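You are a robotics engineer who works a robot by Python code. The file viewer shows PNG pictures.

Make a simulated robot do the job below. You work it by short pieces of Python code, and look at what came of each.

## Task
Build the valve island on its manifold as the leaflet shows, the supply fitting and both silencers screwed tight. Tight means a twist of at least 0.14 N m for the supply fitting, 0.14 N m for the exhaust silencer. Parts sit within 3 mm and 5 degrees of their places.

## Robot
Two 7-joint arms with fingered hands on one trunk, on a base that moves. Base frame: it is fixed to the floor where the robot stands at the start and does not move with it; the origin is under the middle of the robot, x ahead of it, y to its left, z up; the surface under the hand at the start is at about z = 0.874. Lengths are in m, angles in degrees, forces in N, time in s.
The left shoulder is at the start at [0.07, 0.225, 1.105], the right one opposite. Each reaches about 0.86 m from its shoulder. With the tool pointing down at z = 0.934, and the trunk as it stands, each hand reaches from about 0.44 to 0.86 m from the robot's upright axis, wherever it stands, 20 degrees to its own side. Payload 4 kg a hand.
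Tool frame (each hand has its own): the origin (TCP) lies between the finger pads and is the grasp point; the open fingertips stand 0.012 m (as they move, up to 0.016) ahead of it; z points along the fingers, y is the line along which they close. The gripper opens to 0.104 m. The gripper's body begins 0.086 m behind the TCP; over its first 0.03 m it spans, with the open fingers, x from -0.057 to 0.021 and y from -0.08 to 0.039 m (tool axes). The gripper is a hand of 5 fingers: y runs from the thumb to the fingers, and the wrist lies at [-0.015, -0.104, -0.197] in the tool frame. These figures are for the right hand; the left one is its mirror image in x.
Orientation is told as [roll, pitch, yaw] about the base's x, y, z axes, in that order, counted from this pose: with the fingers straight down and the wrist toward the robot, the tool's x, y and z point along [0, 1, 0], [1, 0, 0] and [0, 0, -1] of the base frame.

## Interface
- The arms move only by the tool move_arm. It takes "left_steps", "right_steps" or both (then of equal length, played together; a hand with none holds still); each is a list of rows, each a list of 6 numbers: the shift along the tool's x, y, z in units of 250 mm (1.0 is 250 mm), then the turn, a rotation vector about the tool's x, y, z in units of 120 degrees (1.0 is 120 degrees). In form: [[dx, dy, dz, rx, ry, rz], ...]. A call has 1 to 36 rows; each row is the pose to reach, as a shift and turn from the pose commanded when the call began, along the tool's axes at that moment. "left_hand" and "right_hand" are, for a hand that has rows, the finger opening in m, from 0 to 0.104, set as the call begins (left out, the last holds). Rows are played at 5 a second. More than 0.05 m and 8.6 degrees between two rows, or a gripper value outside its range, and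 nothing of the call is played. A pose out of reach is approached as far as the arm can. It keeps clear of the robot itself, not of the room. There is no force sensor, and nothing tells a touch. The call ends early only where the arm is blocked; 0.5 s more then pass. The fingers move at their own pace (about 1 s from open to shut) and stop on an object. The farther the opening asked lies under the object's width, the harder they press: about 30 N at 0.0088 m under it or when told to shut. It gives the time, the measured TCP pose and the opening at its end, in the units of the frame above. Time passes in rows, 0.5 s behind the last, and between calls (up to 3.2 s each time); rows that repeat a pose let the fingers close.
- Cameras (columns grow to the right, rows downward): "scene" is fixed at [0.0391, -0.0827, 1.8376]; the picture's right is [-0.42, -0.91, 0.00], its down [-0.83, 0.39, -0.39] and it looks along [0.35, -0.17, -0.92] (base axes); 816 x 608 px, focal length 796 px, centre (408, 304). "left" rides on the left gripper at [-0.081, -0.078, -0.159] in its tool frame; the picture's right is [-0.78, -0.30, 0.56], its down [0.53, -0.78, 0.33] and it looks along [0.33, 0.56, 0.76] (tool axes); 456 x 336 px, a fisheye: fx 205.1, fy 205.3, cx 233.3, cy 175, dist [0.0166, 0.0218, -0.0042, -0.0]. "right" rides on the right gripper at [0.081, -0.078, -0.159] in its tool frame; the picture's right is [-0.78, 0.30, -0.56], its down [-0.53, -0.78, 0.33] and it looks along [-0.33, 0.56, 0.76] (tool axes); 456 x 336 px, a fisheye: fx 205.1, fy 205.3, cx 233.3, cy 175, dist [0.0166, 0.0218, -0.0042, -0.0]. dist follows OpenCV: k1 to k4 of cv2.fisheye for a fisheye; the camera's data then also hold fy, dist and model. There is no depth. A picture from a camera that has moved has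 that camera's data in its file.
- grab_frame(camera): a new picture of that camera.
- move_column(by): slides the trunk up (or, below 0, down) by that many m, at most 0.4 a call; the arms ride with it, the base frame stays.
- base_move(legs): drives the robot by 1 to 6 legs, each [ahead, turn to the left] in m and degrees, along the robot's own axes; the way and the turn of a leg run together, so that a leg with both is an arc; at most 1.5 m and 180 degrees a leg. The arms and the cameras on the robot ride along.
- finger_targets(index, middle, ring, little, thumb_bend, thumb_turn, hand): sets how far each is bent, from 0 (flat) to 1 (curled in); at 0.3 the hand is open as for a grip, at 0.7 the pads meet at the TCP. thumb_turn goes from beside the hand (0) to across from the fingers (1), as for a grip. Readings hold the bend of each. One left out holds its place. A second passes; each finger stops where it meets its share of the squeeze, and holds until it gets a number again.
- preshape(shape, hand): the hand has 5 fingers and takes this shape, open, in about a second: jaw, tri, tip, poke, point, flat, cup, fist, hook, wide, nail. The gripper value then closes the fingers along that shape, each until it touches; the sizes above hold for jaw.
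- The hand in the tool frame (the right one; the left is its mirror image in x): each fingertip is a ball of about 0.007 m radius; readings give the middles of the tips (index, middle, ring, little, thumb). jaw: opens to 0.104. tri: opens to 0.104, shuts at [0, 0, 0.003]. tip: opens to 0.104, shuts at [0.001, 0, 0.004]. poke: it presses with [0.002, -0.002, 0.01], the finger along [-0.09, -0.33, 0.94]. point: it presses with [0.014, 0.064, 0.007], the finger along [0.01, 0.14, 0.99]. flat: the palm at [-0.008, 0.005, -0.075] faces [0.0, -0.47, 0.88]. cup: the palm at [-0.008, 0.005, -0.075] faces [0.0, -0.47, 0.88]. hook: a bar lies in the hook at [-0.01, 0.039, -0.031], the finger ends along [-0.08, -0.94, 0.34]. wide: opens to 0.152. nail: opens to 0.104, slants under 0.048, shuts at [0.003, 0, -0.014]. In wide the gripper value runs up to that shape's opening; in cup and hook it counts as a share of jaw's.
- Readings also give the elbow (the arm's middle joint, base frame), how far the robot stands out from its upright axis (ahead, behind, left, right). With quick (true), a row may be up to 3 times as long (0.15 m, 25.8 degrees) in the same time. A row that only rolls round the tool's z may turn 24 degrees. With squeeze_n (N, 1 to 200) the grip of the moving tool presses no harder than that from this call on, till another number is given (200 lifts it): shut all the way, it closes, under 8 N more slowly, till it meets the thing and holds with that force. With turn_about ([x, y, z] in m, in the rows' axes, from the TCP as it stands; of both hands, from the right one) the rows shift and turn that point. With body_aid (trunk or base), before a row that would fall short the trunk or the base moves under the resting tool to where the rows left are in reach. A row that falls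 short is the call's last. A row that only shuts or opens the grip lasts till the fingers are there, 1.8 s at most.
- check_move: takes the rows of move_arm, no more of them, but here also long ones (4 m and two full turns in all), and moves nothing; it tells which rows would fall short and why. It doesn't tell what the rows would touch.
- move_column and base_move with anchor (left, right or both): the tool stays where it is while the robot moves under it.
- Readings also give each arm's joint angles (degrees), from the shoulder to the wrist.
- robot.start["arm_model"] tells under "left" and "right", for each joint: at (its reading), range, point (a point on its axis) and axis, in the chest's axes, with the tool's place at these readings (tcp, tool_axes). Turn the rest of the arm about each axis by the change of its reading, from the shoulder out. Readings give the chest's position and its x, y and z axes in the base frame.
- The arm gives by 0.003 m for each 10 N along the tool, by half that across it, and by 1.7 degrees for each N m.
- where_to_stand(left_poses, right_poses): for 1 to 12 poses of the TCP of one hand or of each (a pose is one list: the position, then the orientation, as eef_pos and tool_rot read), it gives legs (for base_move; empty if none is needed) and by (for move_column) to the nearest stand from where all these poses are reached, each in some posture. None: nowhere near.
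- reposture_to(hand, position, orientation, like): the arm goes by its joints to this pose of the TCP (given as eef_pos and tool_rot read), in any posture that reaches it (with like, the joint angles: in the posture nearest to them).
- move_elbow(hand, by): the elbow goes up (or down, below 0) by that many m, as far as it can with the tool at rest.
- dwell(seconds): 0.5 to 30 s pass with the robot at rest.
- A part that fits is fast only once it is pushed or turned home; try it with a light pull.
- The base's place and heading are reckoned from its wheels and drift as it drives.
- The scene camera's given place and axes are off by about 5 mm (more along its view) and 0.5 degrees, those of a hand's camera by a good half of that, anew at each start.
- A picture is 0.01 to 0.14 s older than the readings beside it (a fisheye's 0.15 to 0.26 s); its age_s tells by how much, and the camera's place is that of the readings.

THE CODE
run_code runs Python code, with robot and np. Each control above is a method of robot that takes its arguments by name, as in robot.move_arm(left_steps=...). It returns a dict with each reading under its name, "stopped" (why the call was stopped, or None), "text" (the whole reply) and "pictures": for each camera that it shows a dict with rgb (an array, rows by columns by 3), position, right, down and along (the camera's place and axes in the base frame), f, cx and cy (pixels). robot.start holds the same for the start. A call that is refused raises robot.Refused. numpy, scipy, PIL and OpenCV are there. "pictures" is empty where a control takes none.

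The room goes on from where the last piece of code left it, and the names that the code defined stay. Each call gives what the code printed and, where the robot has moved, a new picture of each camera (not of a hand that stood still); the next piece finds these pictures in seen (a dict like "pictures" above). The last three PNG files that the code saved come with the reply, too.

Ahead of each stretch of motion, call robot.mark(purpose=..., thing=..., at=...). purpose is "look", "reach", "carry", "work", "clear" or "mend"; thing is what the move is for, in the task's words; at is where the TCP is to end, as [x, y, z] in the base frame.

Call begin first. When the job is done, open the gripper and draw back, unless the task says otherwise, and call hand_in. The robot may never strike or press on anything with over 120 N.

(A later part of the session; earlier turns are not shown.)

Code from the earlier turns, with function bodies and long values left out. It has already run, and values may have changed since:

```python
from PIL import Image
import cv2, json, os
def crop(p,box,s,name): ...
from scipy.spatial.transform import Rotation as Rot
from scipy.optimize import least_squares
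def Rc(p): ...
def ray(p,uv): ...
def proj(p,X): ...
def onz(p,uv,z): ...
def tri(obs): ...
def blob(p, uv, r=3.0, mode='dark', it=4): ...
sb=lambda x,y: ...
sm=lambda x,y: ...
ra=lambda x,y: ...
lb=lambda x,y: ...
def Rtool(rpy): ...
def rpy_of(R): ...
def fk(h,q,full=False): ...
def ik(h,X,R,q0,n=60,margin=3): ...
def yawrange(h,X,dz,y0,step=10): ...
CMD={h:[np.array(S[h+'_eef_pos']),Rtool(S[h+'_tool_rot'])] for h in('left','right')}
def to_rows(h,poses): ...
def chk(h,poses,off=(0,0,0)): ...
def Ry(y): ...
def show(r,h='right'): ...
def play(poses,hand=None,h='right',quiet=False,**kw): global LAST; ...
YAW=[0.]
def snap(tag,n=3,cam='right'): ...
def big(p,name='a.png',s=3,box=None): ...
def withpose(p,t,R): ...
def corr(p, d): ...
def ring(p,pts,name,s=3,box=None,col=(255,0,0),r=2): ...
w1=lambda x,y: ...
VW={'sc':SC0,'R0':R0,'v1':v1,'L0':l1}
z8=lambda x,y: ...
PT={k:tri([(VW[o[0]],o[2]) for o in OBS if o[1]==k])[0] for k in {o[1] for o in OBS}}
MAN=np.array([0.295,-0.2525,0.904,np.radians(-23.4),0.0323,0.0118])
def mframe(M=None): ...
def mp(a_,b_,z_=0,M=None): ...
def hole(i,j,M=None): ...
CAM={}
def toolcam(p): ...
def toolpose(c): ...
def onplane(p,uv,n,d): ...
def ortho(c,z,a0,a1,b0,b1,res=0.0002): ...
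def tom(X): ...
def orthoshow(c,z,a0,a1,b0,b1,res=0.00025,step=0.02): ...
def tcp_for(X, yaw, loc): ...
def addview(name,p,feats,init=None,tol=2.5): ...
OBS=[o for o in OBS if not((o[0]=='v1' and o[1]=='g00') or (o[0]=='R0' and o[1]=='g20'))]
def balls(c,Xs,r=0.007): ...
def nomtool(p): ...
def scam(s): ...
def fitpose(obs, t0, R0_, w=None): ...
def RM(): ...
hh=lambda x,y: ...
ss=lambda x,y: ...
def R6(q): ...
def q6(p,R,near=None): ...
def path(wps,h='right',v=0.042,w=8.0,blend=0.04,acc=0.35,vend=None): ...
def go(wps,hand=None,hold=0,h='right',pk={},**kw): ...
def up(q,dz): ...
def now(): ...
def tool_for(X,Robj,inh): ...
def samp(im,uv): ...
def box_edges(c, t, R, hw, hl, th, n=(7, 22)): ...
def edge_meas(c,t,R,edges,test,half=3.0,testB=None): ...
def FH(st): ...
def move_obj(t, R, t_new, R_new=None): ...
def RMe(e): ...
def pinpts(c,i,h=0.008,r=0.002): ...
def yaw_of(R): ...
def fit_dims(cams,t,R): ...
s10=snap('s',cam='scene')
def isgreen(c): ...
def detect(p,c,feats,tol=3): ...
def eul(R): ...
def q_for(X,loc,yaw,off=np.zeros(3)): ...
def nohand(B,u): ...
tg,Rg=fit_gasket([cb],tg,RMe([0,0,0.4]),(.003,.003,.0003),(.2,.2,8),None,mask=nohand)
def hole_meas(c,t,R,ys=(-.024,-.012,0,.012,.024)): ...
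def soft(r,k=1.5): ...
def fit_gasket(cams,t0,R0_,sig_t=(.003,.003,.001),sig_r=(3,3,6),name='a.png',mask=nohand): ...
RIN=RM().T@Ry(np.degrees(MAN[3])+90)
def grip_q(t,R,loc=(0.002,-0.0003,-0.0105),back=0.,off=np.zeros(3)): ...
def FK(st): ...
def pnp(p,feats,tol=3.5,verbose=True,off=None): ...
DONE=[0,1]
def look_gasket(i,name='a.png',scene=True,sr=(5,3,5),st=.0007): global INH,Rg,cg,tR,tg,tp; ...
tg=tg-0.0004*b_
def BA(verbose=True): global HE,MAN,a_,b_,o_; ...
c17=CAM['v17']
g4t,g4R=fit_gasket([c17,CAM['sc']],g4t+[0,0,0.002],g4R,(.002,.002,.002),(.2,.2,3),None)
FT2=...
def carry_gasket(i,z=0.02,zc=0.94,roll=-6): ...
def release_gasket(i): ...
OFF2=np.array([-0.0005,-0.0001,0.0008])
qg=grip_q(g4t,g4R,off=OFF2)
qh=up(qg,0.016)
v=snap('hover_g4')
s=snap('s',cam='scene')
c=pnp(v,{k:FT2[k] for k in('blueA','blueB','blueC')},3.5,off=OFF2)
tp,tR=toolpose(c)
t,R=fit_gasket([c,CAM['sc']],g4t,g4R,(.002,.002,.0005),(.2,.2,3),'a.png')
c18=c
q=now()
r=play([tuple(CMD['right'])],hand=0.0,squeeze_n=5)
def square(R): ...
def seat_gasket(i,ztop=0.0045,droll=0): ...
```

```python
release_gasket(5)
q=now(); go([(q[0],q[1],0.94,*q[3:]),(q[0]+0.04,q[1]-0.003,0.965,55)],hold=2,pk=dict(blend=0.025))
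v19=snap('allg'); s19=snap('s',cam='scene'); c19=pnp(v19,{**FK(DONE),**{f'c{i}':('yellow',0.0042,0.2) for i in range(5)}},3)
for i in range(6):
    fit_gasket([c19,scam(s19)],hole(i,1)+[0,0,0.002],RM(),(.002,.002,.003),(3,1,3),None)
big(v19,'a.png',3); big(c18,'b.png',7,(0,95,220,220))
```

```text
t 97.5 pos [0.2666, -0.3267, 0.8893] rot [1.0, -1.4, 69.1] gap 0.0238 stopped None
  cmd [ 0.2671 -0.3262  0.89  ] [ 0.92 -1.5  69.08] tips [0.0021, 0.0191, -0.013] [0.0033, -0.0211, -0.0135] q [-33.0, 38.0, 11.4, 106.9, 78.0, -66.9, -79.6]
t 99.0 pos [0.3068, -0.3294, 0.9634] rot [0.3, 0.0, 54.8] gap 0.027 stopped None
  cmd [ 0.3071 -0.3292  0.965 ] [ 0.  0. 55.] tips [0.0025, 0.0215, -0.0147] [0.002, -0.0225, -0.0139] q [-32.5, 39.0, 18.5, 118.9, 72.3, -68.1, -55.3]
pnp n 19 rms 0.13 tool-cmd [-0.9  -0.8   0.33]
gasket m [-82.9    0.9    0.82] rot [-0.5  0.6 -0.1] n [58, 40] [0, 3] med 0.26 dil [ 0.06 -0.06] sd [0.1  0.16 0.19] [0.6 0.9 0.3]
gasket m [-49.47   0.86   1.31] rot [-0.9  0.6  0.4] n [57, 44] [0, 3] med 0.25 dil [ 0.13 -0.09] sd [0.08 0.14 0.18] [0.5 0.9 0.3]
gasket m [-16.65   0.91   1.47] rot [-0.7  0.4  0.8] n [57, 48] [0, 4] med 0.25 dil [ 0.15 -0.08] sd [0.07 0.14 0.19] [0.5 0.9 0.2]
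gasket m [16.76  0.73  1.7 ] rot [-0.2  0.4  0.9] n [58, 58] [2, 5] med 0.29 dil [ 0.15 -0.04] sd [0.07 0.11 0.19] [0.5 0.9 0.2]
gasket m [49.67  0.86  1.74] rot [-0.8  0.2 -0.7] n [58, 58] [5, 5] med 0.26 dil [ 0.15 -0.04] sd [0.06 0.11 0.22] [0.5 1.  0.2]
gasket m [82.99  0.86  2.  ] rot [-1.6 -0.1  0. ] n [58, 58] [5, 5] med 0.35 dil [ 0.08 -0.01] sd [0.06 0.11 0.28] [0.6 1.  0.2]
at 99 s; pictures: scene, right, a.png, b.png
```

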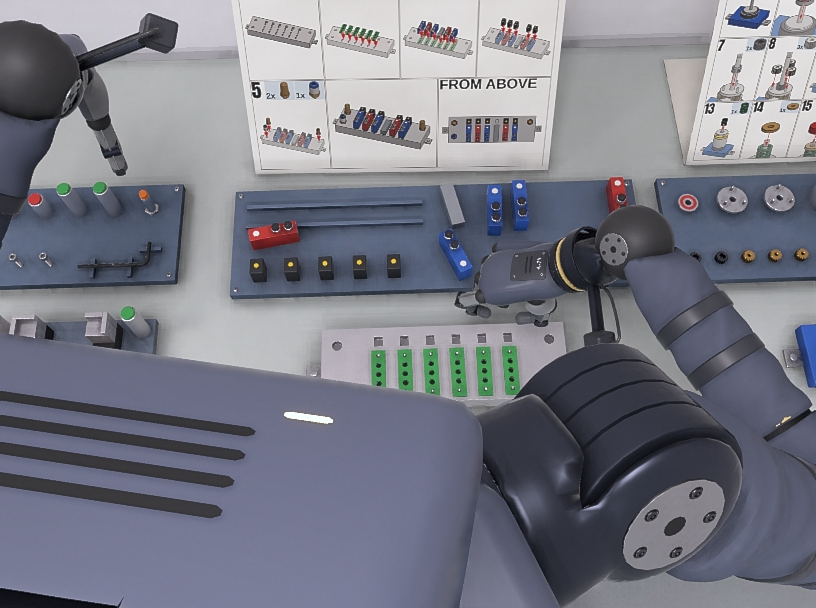

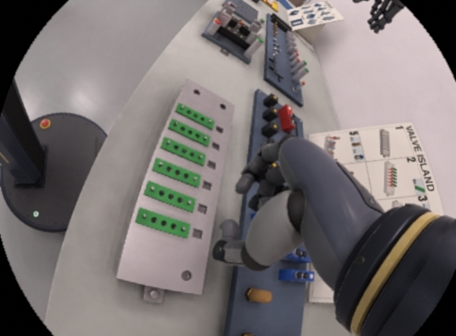

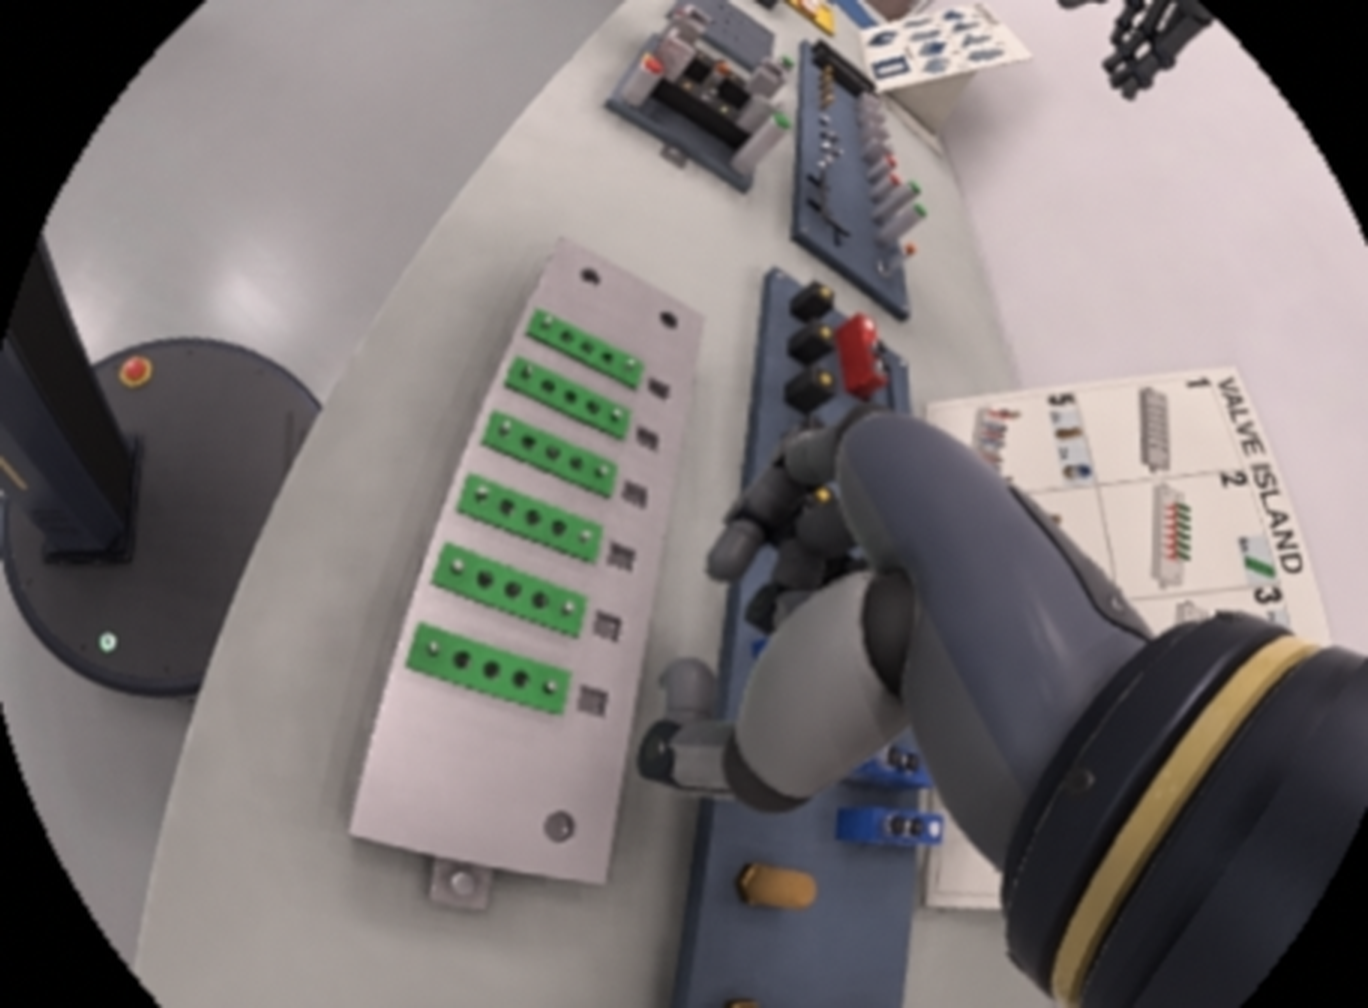

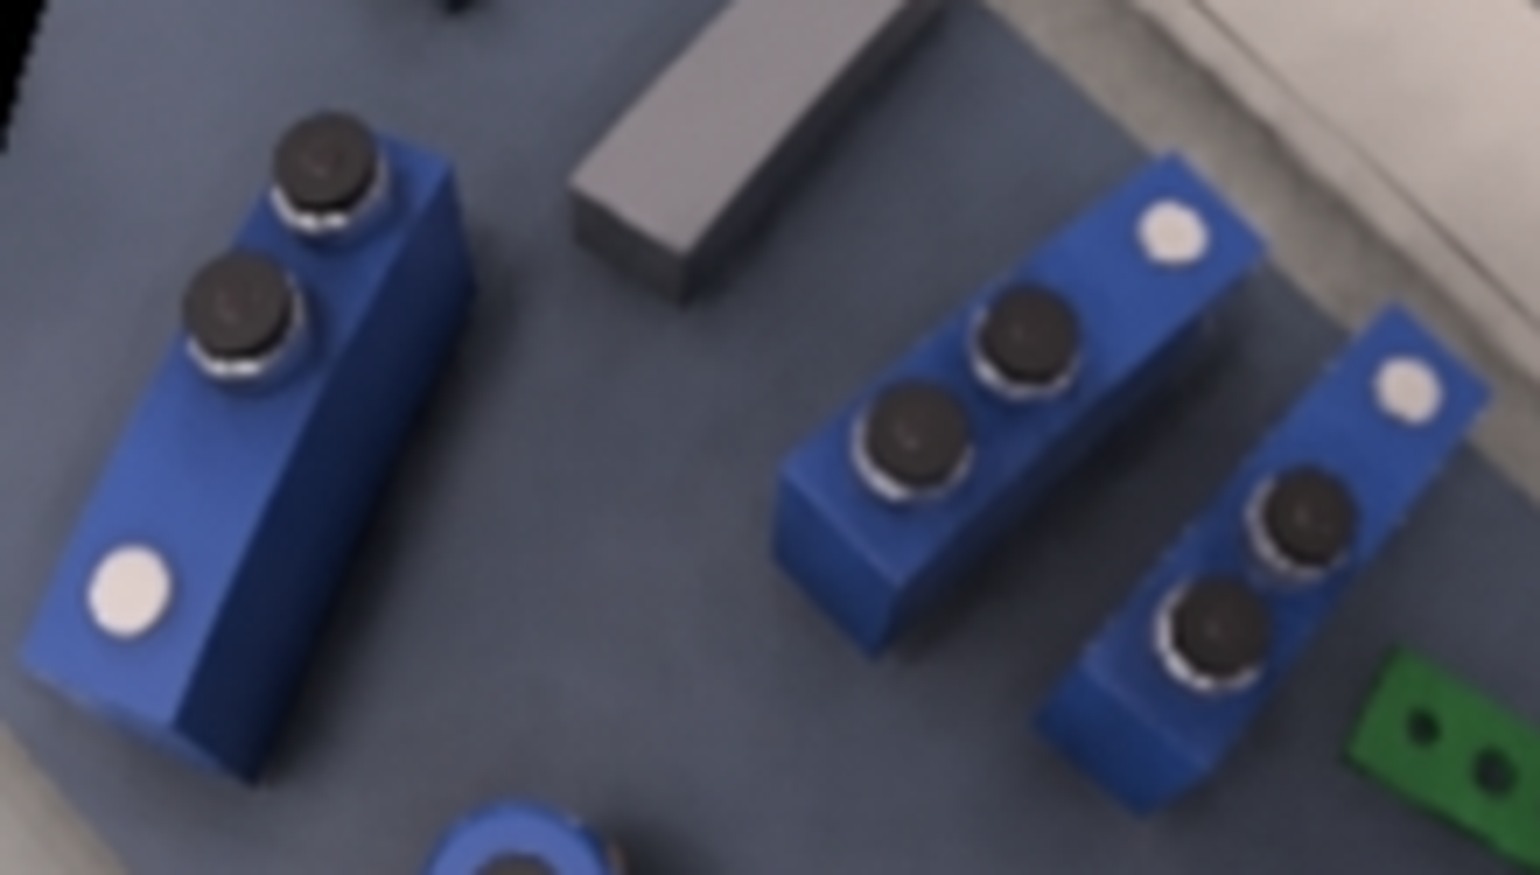

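```python
for i in (2,3,4,5):
    fit_gasket([scam(s19)],hole(i,1)+[0,0,0.002],RM(),(.002,.002,.00005),(.1,.1,3),None)
    fit_gasket([c19],hole(i,1)+[0,0,0.002],RM(),(.002,.002,.00005),(.1,.1,3),None)
print([(k,(uv-proj(c19,PT[k])).round(2)) for k,uv,_ in c19['ob'] if k[0]=='c'])
Image.fromarray(np.vstack([orthoshow(c,MAN[2]+0.002,-0.16,0.16,-0.045,0.07,0.0002) for c in(scam(s19),c19)])).save('a.png')
```

```text
gasket m [-16.69   1.15   2.  ] rot [-0.   0.   0.7] n [49] [4] med 0.2 dil [-0.11] sd [0.07 0.16 0.05] [0.1 0.1 0.2]
gasket m [-16.3    0.38   2.  ] rot [-0.   0.   0.6] n [57] [0] med 0.37 dil [0.11] sd [0.11 0.17 0.05] [0.1 0.1 0.3]
gasket m [16.73  0.98  2.  ] rot [ 0.  -0.   0.8] n [58] [5] med 0.31 dil [-0.05] sd [0.07 0.13 0.05] [0.1 0.1 0.2]
gasket m [16.92  0.41  2.  ] rot [-0.   0.   0.8] n [58] [2] med 0.34 dil [0.13] sd [0.09 0.15 0.05] [0.1 0.1 0.3]
gasket m [49.64  1.01  2.  ] rot [ 0.   0.  -0.8] n [58] [5] med 0.26 dil [-0.05] sd [0.07 0.13 0.05] [0.1 0.1 0.2]
gasket m [49.76  0.63  2.  ] rot [-0.   0.  -0.9] n [58] [5] med 0.29 dil [0.12] sd [0.08 0.13 0.05] [0.1 0.1 0.2]
gasket m [82.96  1.05  2.  ] rot [-0.  -0.   0.1] n [58] [5] med 0.35 dil [-0.04] sd [0.07 0.13 0.05] [0.1 0.1 0.2]
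gasket m [83.    0.65  2.  ] rot [-0.   0.  -0.1] n [58] [5] med 0.25 dil [0.06] sd [0.07 0.12 0.05] [0.1 0.1 0.2]
[('c2', array([-0.13,  0.3 ])), ('c4', array([-0.17,  0.22]))]
at 99 s; pictures: a.png
```

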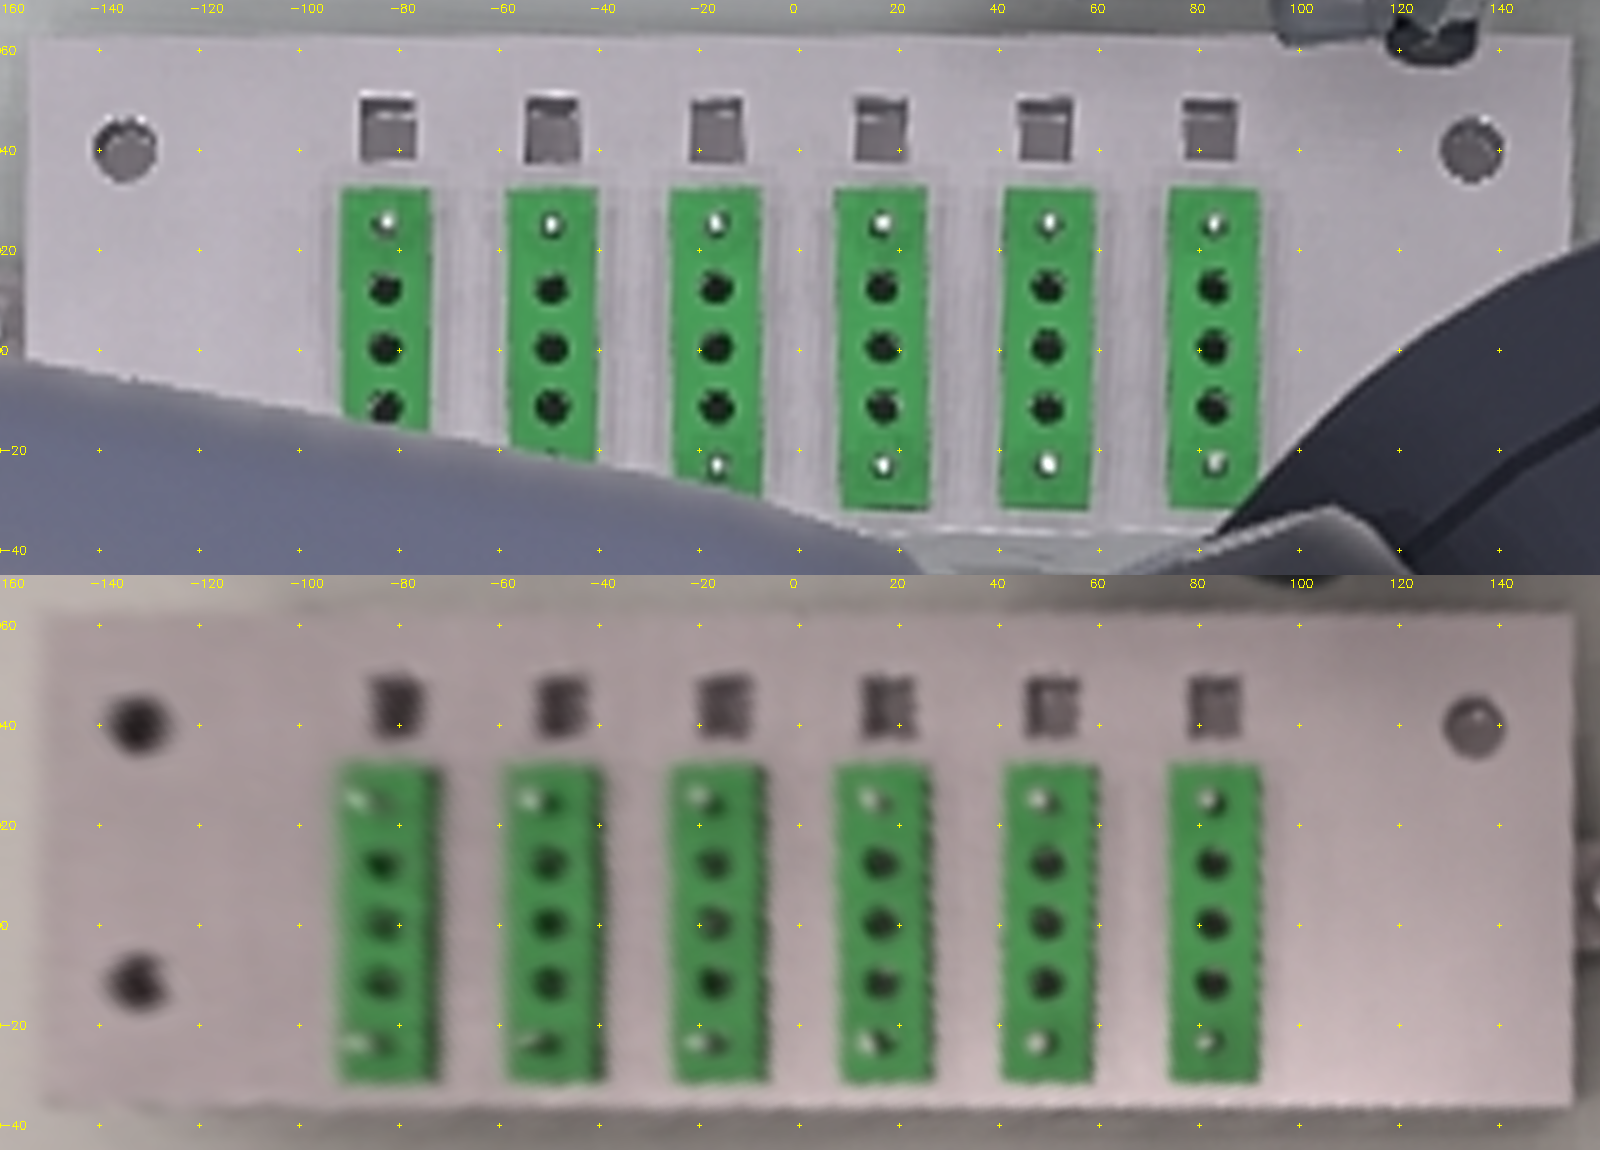

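```python
def isblue(c): return (c[...,2]>1.75*c[...,0])&(c[...,2]>1.4*c[...,1])&(c[...,2]>30)
def isred(c): return (c[...,0]>1.8*c[...,1])&(c[...,0]>1.8*c[...,2])&(c[...,0]>30)
def anyc(c): return True
def box_model(c,t,R,step=0.003):
    # visible edges of a unit box (x,y in -1..1; z 0..-1): (unit point, tangent axis, outward dir, kind)
    def gen(D):
        cam=R.T@(c['position']-t); ctr=np.array([0,0,-D[2]/2]); h=np.array([D[0],D[1],D[2]/2]); rel=cam-ctr; out=[]
        vis={(ax,sg):sg*rel[ax]>h[ax] for ax in range(3) for sg in(1,-1)}
        for k in range(3):
            i,j=[m for m in range(3) if m!=k]
            for si in(1,-1):
                for sj in(1,-1):
                    vi,vj=vis[i,si],vis[j,sj]
                    if not(vi or vj): continue
                    N=np.zeros(3)
                    if vi and vj:
                        kind='crease'; N[i]=si; N[j]=-sj
                        wi=(si*rel[i]-h[i])/np.linalg.norm(rel); wj=(sj*rel[j]-h[j])/np.linalg.norm(rel)
                        if min(wi*2*h[j],wj*2*h[i])*c['f']/np.linalg.norm(rel)<3.5: continue
                    else: kind='sil'; N[i]=si; N[j]=sj
                    Tn=np.zeros(3);Tn[k]=1; n=max(2,int((2*h[k]-0.005)/step)+1)
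                    for s_ in np.linspace(-1+0.0025/h[k],1-0.0025/h[k],n):
                        U=np.zeros(3);U[i]=si;U[j]=sj;U[k]=s_; U[2]=(U[2]-1)/2
                        out.append((U,Tn,N,kind))
        return out
    return gen
def box_meas(c,t,R,D,test,half,mask=None,ports=False,minc=18):
    im=c['rgb'].astype(float); M=[]; ALL=[]
    pc=[t+R@np.array([0,y,z]) for y in PORTY for z in(0.002,0.007)] if ports else []
    pu=[(proj(c,X),0.0075*c['f']/np.linalg.norm(X-c['position'])+1.5) for X in pc]
    for U,Tn,N,kind in box_model(c,t,R)(D):
        P=U*D; u=proj(c,t+R@P); ALL.append(u)
        if not(4<u[0]<im.shape[1]-4 and 4<u[1]<im.shape[0]-4): continue
        if any(np.linalg.norm(u-q)<r for q,r in pu): continue
        if mask is not None and mask(c,u): continue
        d=proj(c,t+R@(P+Tn*1e-3))-u
        if np.linalg.norm(d)<0.15*c['f']*1e-3/np.linalg.norm(t-c['position']): continue
        d/=np.linalg.norm(d); n=np.array([d[1],-d[0]])
        if n@(proj(c,t+R@(P+N*1e-3))-u)<0: n=-n
        s_=np.linspace(-half,half,25); I=np.mean([samp(im,u+k*d+s_[:,None]*n) for k in(-.7,0,.7)],0)
        F=I[:3].mean(0);B=I[-3:].mean(0)
        if not test(F) or np.linalg.norm(F-B)<minc: continue
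        if test is not anyc and (test(B)!=(kind=='crease')): continue
        al=(I-B)@(F-B)/((F-B)@(F-B)); off=np.linalg.norm(I-B-al[:,None]*(F-B),axis=1).max()/np.linalg.norm(F-B)
        if al.max()>1.3 or al.min()<-0.3 or off>0.35: continue
        e=-half+np.clip(al,0,1).mean()*2*half
        M.append((U,n,u+e*n,kind))
    return M,ALL
PORTY=(-0.0215,-0.0035); DOTP=np.array([0,0.0225,0.0008])
VD=np.array([0.009,0.032,0.029])
def fit_box(cams,t0,R0_,D,test,sig_t=(.003,.003,.001),sig_r=(3,3,6),name='a.png',mask=None,dot=None,free=False,ports=False,zoom=7,half0=4.0,its=5,show=2):
    t,R,D0=t0.copy(),R0_.copy(),np.array(D,float); D=D0.copy(); Rm=RM(); nc=len(cams); x=np.zeros(12+nc)
    for it in range(its):
        hf=half0 if it<2 else 2.6
        E=[(c,)+box_meas(c,t,R,D,test,hf,mask,ports) for c in cams]; Dt=[]
        if dot is not None:
            for c in cams:
                X=t+R@(dot[0]+x[9:12]); u=proj(c,X); rr=dot[1]*c['f']/np.linalg.norm(X-c['position'])+1.3
                if not(8<u[0]<c['rgb'].shape[1]-8 and 8<u[1]<c['rgb'].shape[0]-8) or (mask is not None and mask(c,u)): continue
                u2=blob(c,u,rr,dot[2],6); im=c['rgb'].astype(float); an=np.linspace(0,6.28,16); ce=samp(im,u2[None])[0]; rg=samp(im,u2+(rr+.3)*np.c_[np.cos(an),np.sin(an)])
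                ok=(ce.min()>90 and test(rg).mean()>0.8) if dot[2]=='white' else ce[0]+ce[1]-2*ce[2]>70
                if ok and np.linalg.norm(u2-u)<5: Dt.append((c,u2))
        def pose(x): return t0+Rm@x[:3],Rot.from_rotvec(Rm@x[3:6]).as_matrix()@R0_,D0+x[6:9]
        def f(x):
            tt,RR,DD=pose(x); res=[x[:3]/sig_t,x[3:6]/np.radians(sig_r),x[6:12]/(0.002 if free else 1e-5),x[12:]/0.2]
            for k,(c,M,_) in enumerate(E):
                if M: res.append(soft((((proj(c,tt+(np.array([m[0] for m in M])*DD)@RR.T)-np.array([m[2] for m in M]))*np.array([m[1] for m in M])).sum(1)+x[12+k]*np.array([m[3]=='sil' for m in M]))/0.35,3 if it<1 else 1.5))
            for c,u in Dt: res.append(soft((proj(c,tt+RR@(dot[0]+x[9:12]))-u)/0.15,5))
            return np.concatenate(res)
        r=least_squares(f,x,x_scale=[1e-3]*3+[1e-2]*3+[1e-3 if free else 1e-5]*6+[.3]*nc); x=r.x; t,R,D=pose(x)
    sd=np.sqrt(np.diag(np.linalg.inv(r.jac.T@r.jac)))
    print('box m',(tom(t)*1000).round(2),'z',t[2].round(4),'rot',eul(R).round(1),'n',[len(e[1]) for e in E],'dots',len(Dt),'med',np.median(np.abs(r.fun[12+nc:])).round(2),'sd',(sd[:3]*1000).round(2),np.degrees(sd[3:6]).round(1),('D',(D*1000).round(2),'dot',((dot[0]+x[9:12])*1000).round(2) if dot else None,x[12:].round(2)) if free else '')
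    if name:
        ims=[]
        for c,M,ALL in E[:show]:
            u=proj(c,t+R@[0,0,-D[2]/3]); W,Hh=800//zoom,800//zoom; box=(int(u[0]-W/2),int(u[1]-Hh/2),int(u[0]-W/2)+W,int(u[1]-Hh/2)+Hh); s=zoom
            im=np.array(Image.fromarray(c['rgb']).crop(box).resize((W*s,Hh*s),Image.BICUBIC)); im=(255*(im/255.)**0.75).astype(np.uint8)
            pt=lambda uv,col,r=1:cv2.circle(im,(int((uv[0]-box[0])*s),int((uv[1]-box[1])*s)),r,col,-1)
            for u in ALL: pt(u,(255,255,255) if test is isred else (255,0,0),2)
            for m in M: pt(m[2],(255,255,0),1)
            if dot is not None: pt(proj(c,t+R@dot[0]),(255,0,0),2)
            ims.append(im)
        Image.fromarray(np.hstack(ims)).save(name)
    return t,R
DOT=(DOTP,0.0042,'white')
SCc=scam(s19); SCc=CAM['sc']
def init_valve(k,yawm): 
    R=RMe([0,0,yawm]); return PT[k]-R@DOTP,R
cv=[c18,c17,SCc,CAM['v1'],CAM['v15']]
VP={}
VP['blueA']=fit_box(cv,*init_valve('blueA',-153),VD,isblue,(.002,.002,.002),(.1,.1,4),'a.png',dot=DOT,free=True,ports=True)
VP['blueB']=fit_box(cv[:3],*init_valve('blueB',-2),VD,isblue,(.002,.002,.002),(.1,.1,4),'b.png',dot=DOT,free=True,ports=True)
VP['blueC']=fit_box(cv[:3],*init_valve('blueC',0),VD,isblue,(.002,.002,.002),(.1,.1,4),None,dot=DOT,free=True,ports=True)
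VP['redA']=fit_box([CAM['v9'],SCc,CAM['v2'],CAM['v5'],CAM['L0'],CAM['v1']],*init_valve('redA',99),VD,isred,(.002,.002,.002),(.1,.1,4),'c.png',dot=DOT,free=True,ports=True)
```

```text
box m [ 22.29 166.19   9.73] z 0.9033 rot [  -0.1    0.  -156.9] n [60, 70, 45, 51, 47] dots 4 med 0.36 sd [0.05 0.07 0.13] [0.1 0.1 0.1] ('D', array([ 9.13, 31.99, 24.48]), 'dot', array([-0.02, 22.02,  1.21]), array([-0.22, -0.27,  0.01, -0.08, -0.09]))
box m [ 79.73 231.26  11.53] z 0.9051 rot [ 0.1  0.  -2.6] n [78, 61, 43] dots 3 med 0.4 sd [0.06 0.17 0.3 ] [0.1 0.1 0.1] ('D', array([ 9.02, 31.91, 27.85]), 'dot', array([-0.1 , 22.44,  0.27]), array([-0.4 , -0.18, -0.19]))
box m [114.51 237.23  12.04] z 0.9056 rot [ 0.  -0.2 -0.2] n [61, 53, 52] dots 3 med 0.47 sd [0.04 0.26 0.46] [0.1 0.1 0.1] ('D', array([ 8.83, 31.41, 27.53]), 'dot', array([-0.19, 22.53,  0.1 ]), array([ 0.02,  0.06, -0.14]))
box m [-220.76  203.73    9.5 ] z 0.9031 rot [  0.   -0.2 100. ] n [73, 60, 73, 73, 39, 59] dots 2 med 0.36 sd [0.1  0.06 0.18] [0.1 0.1 0.1] ('D', array([ 9.31, 32.21, 27.09]), 'dot', array([-0.43, 22.  ,  2.22]), array([-0.16, -0.14, -0.15, -0.1 , -0.21, -0.14]))
at 99 s; pictures: a.png, b.png, c.png
```

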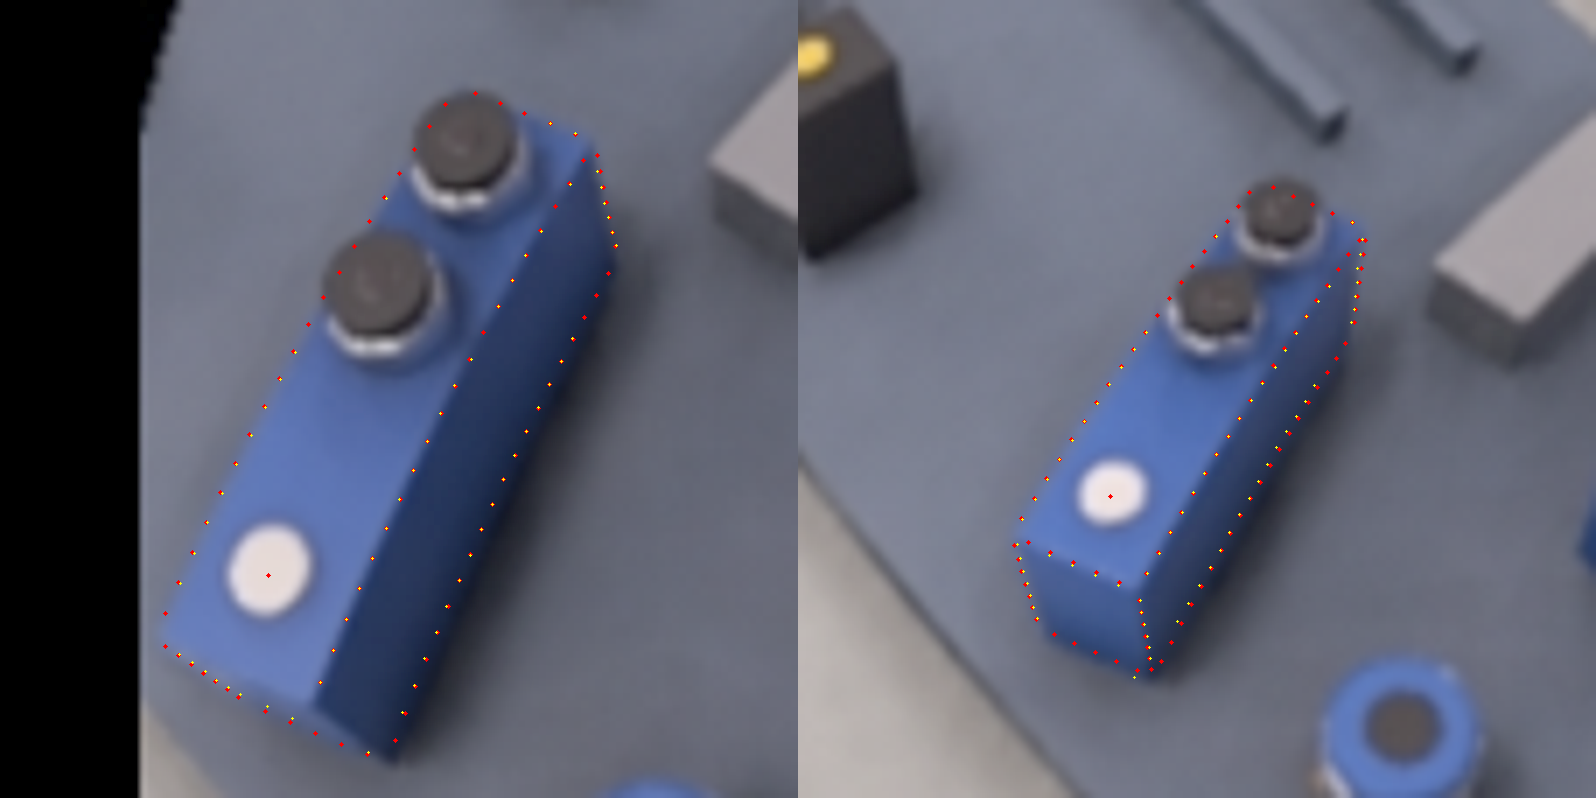

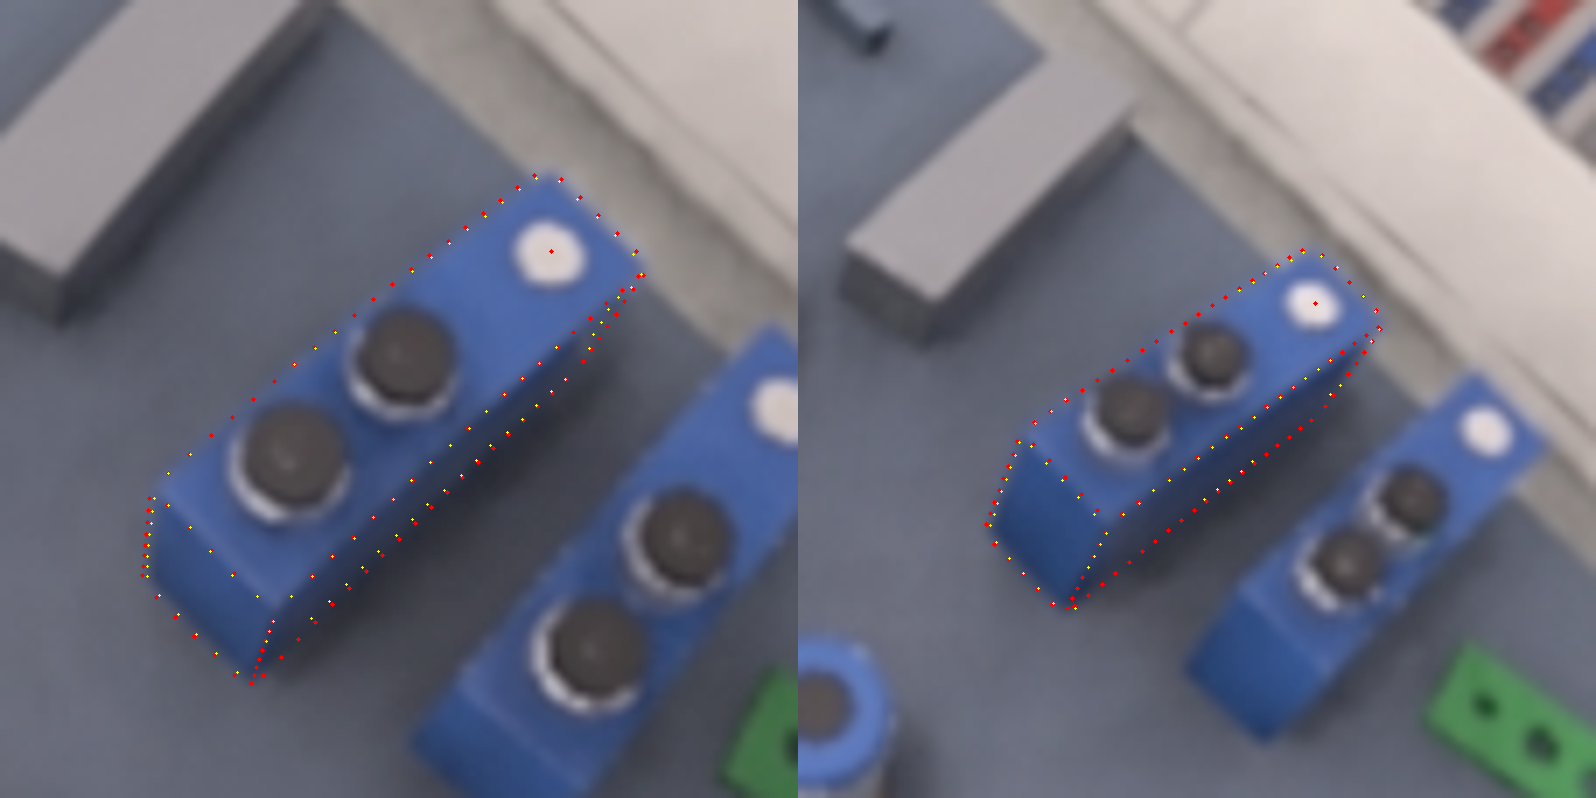

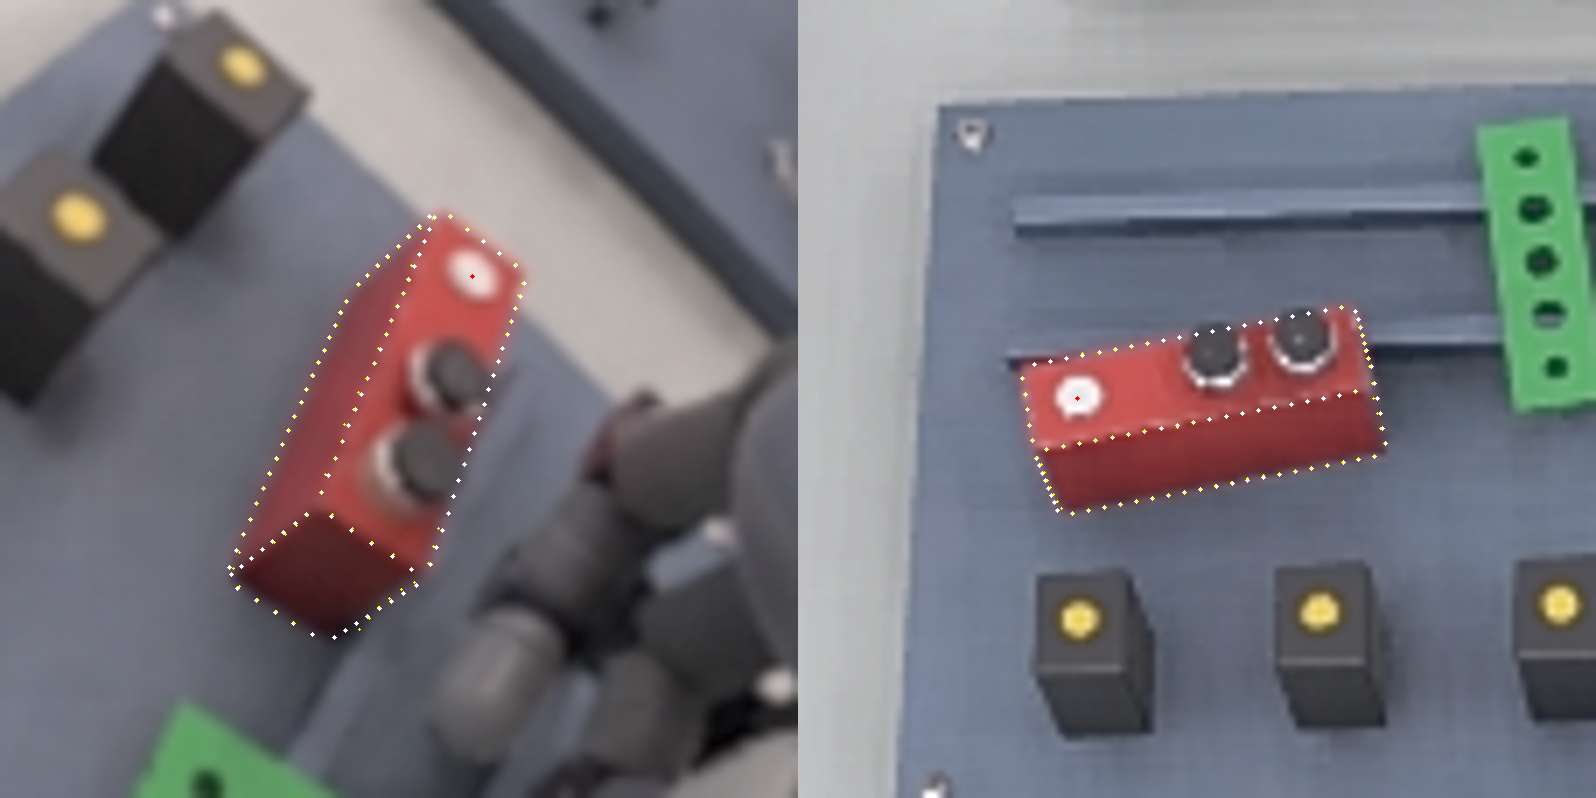

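```python
VD=np.array([0.009,0.032,0.026]); DOTP=np.array([0,0.022,0.0013]); DOT=(DOTP,0.0042,'white'); PORTY=(-0.021,-0.003)
def flat(t,z): return np.array([t[0],t[1],z])
for k,cs_,test in(('blueA',cv,isblue),('blueB',cv[:3],isblue),('blueC',cv[:3],isblue),('redA',[CAM['v9'],SCc,CAM['v2'],CAM['v5'],CAM['L0']],isred)):
    VP[k]=fit_box(cs_,flat(VP[k][0],0.904),VP[k][1],VD,test,(.002,.002,.0003),(.1,.1,4),None,dot=DOT,ports=True)
VP['redB']=fit_box([scam(s10),CAM['R0']],mp(0.2485,0.238,0.904-MAN[2]),RMe([0,0,0]),VD,isred,(.003,.003,.0003),(.1,.1,4),'b.png',dot=DOT,ports=True)
LAST=robot.preshape(shape='tip',hand='right')
TIPC=np.array([0.0008,-0.0005,0.003])
def valve_grip(k,flip=False,depth=0.009,off=np.zeros(3)):
    t,R=VP[k]; yaw=yaw_of(R)+(180 if flip else 0); yaw+=360*np.round((30-yaw)/360)
    return q_for(t-[0,0,depth],TIPC,yaw,off)
qg=valve_grip('blueA',True,off=np.array([-0.0005,-0.0003,0.0005])); print(qg)
robot.mark(purpose='reach',thing='blue valve',at=list(map(float,qg[:3])))
go([up(qg,0.055),up(qg,0.022)],hand=0.078,hold=2,pk=dict(blend=0.03))
v=snap('hover_blueA'); s=snap('s',cam='scene')
FT={f'c{i}':('yellow',0.0042,0.2) for i in range(5)}; FT.update(FK(DONE))
c=pnp(v,FT,3,off=np.array([-0.0005,-0.0003,0.0005])); tp,tR=toolpose(c)
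T_=np.array(LAST['right_fingertips']); Xs=tp+T_[[0,4]]@tR.T; print('tips rel valve',(Xs-VP['blueA'][0])@VP['blueA'][1]*1000)
ring(c,balls(c,Xs),'a.png',3,r=1); S9=scam(s); ring(S9,balls(S9,Xs),'c.png',8,(400,190,530,310),r=1)
```

```text
box m [ 22.38 166.15   9.85] z 0.9034 rot [  -0.1   -0.1 -157. ] n [57, 67, 49, 47, 53] dots 4 med 0.41 sd [0.04 0.04 0.09] [0.1 0.1 0.1] 
box m [ 79.65 231.5   10.71] z 0.9043 rot [ 0.1  0.  -2.5] n [78, 62, 42] dots 3 med 0.46 sd [0.04 0.1  0.16] [0.1 0.1 0.1] 
box m [114.49 237.7   10.81] z 0.9044 rot [ 0.1 -0.3 -0.1] n [62, 57, 53] dots 3 med 0.48 sd [0.03 0.14 0.2 ] [0.1 0.1 0.1] 
box m [-220.65  203.59    9.3 ] z 0.9029 rot [-0.  -0.3 99.8] n [76, 58, 71, 71, 36] dots 2 med 0.51 sd [0.09 0.05 0.13] [0.1 0.1 0.1] 
box m [248.98 237.62  10.44] z 0.904 rot [-0.  -0.  -0.6] n [71, 41] dots 1 med 0.28 sd [0.12 0.21 0.3 ] [0.1 0.1 0.2] 
[ 0.4404 -0.3385  0.8969 -0.3818  0.      0.    ]
t 102.6 pos [0.4423, -0.3389, 0.9188] rot [0.0, 0.3, -0.4] gap 0.0766 stopped None
  cmd [ 0.4404 -0.3385  0.9189] [ 0.    0.   -0.38] tips [0.0, 0.0462, 0.0041] [0.0003, -0.0471, 0.0029] q [-10.8, 16.8, 10.4, 108.6, 21.1, -63.4, -4.2]
pnp n 9 rms 0.08 tool-cmd [-0.2  -0.64  0.5 ]
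tips rel valve [[ -1.032  -47.0127  11.587 ]
 [ -0.9216  46.2774  13.4174]]
at 103 s; pictures: scene, right, b.png, a.png, c.png
```

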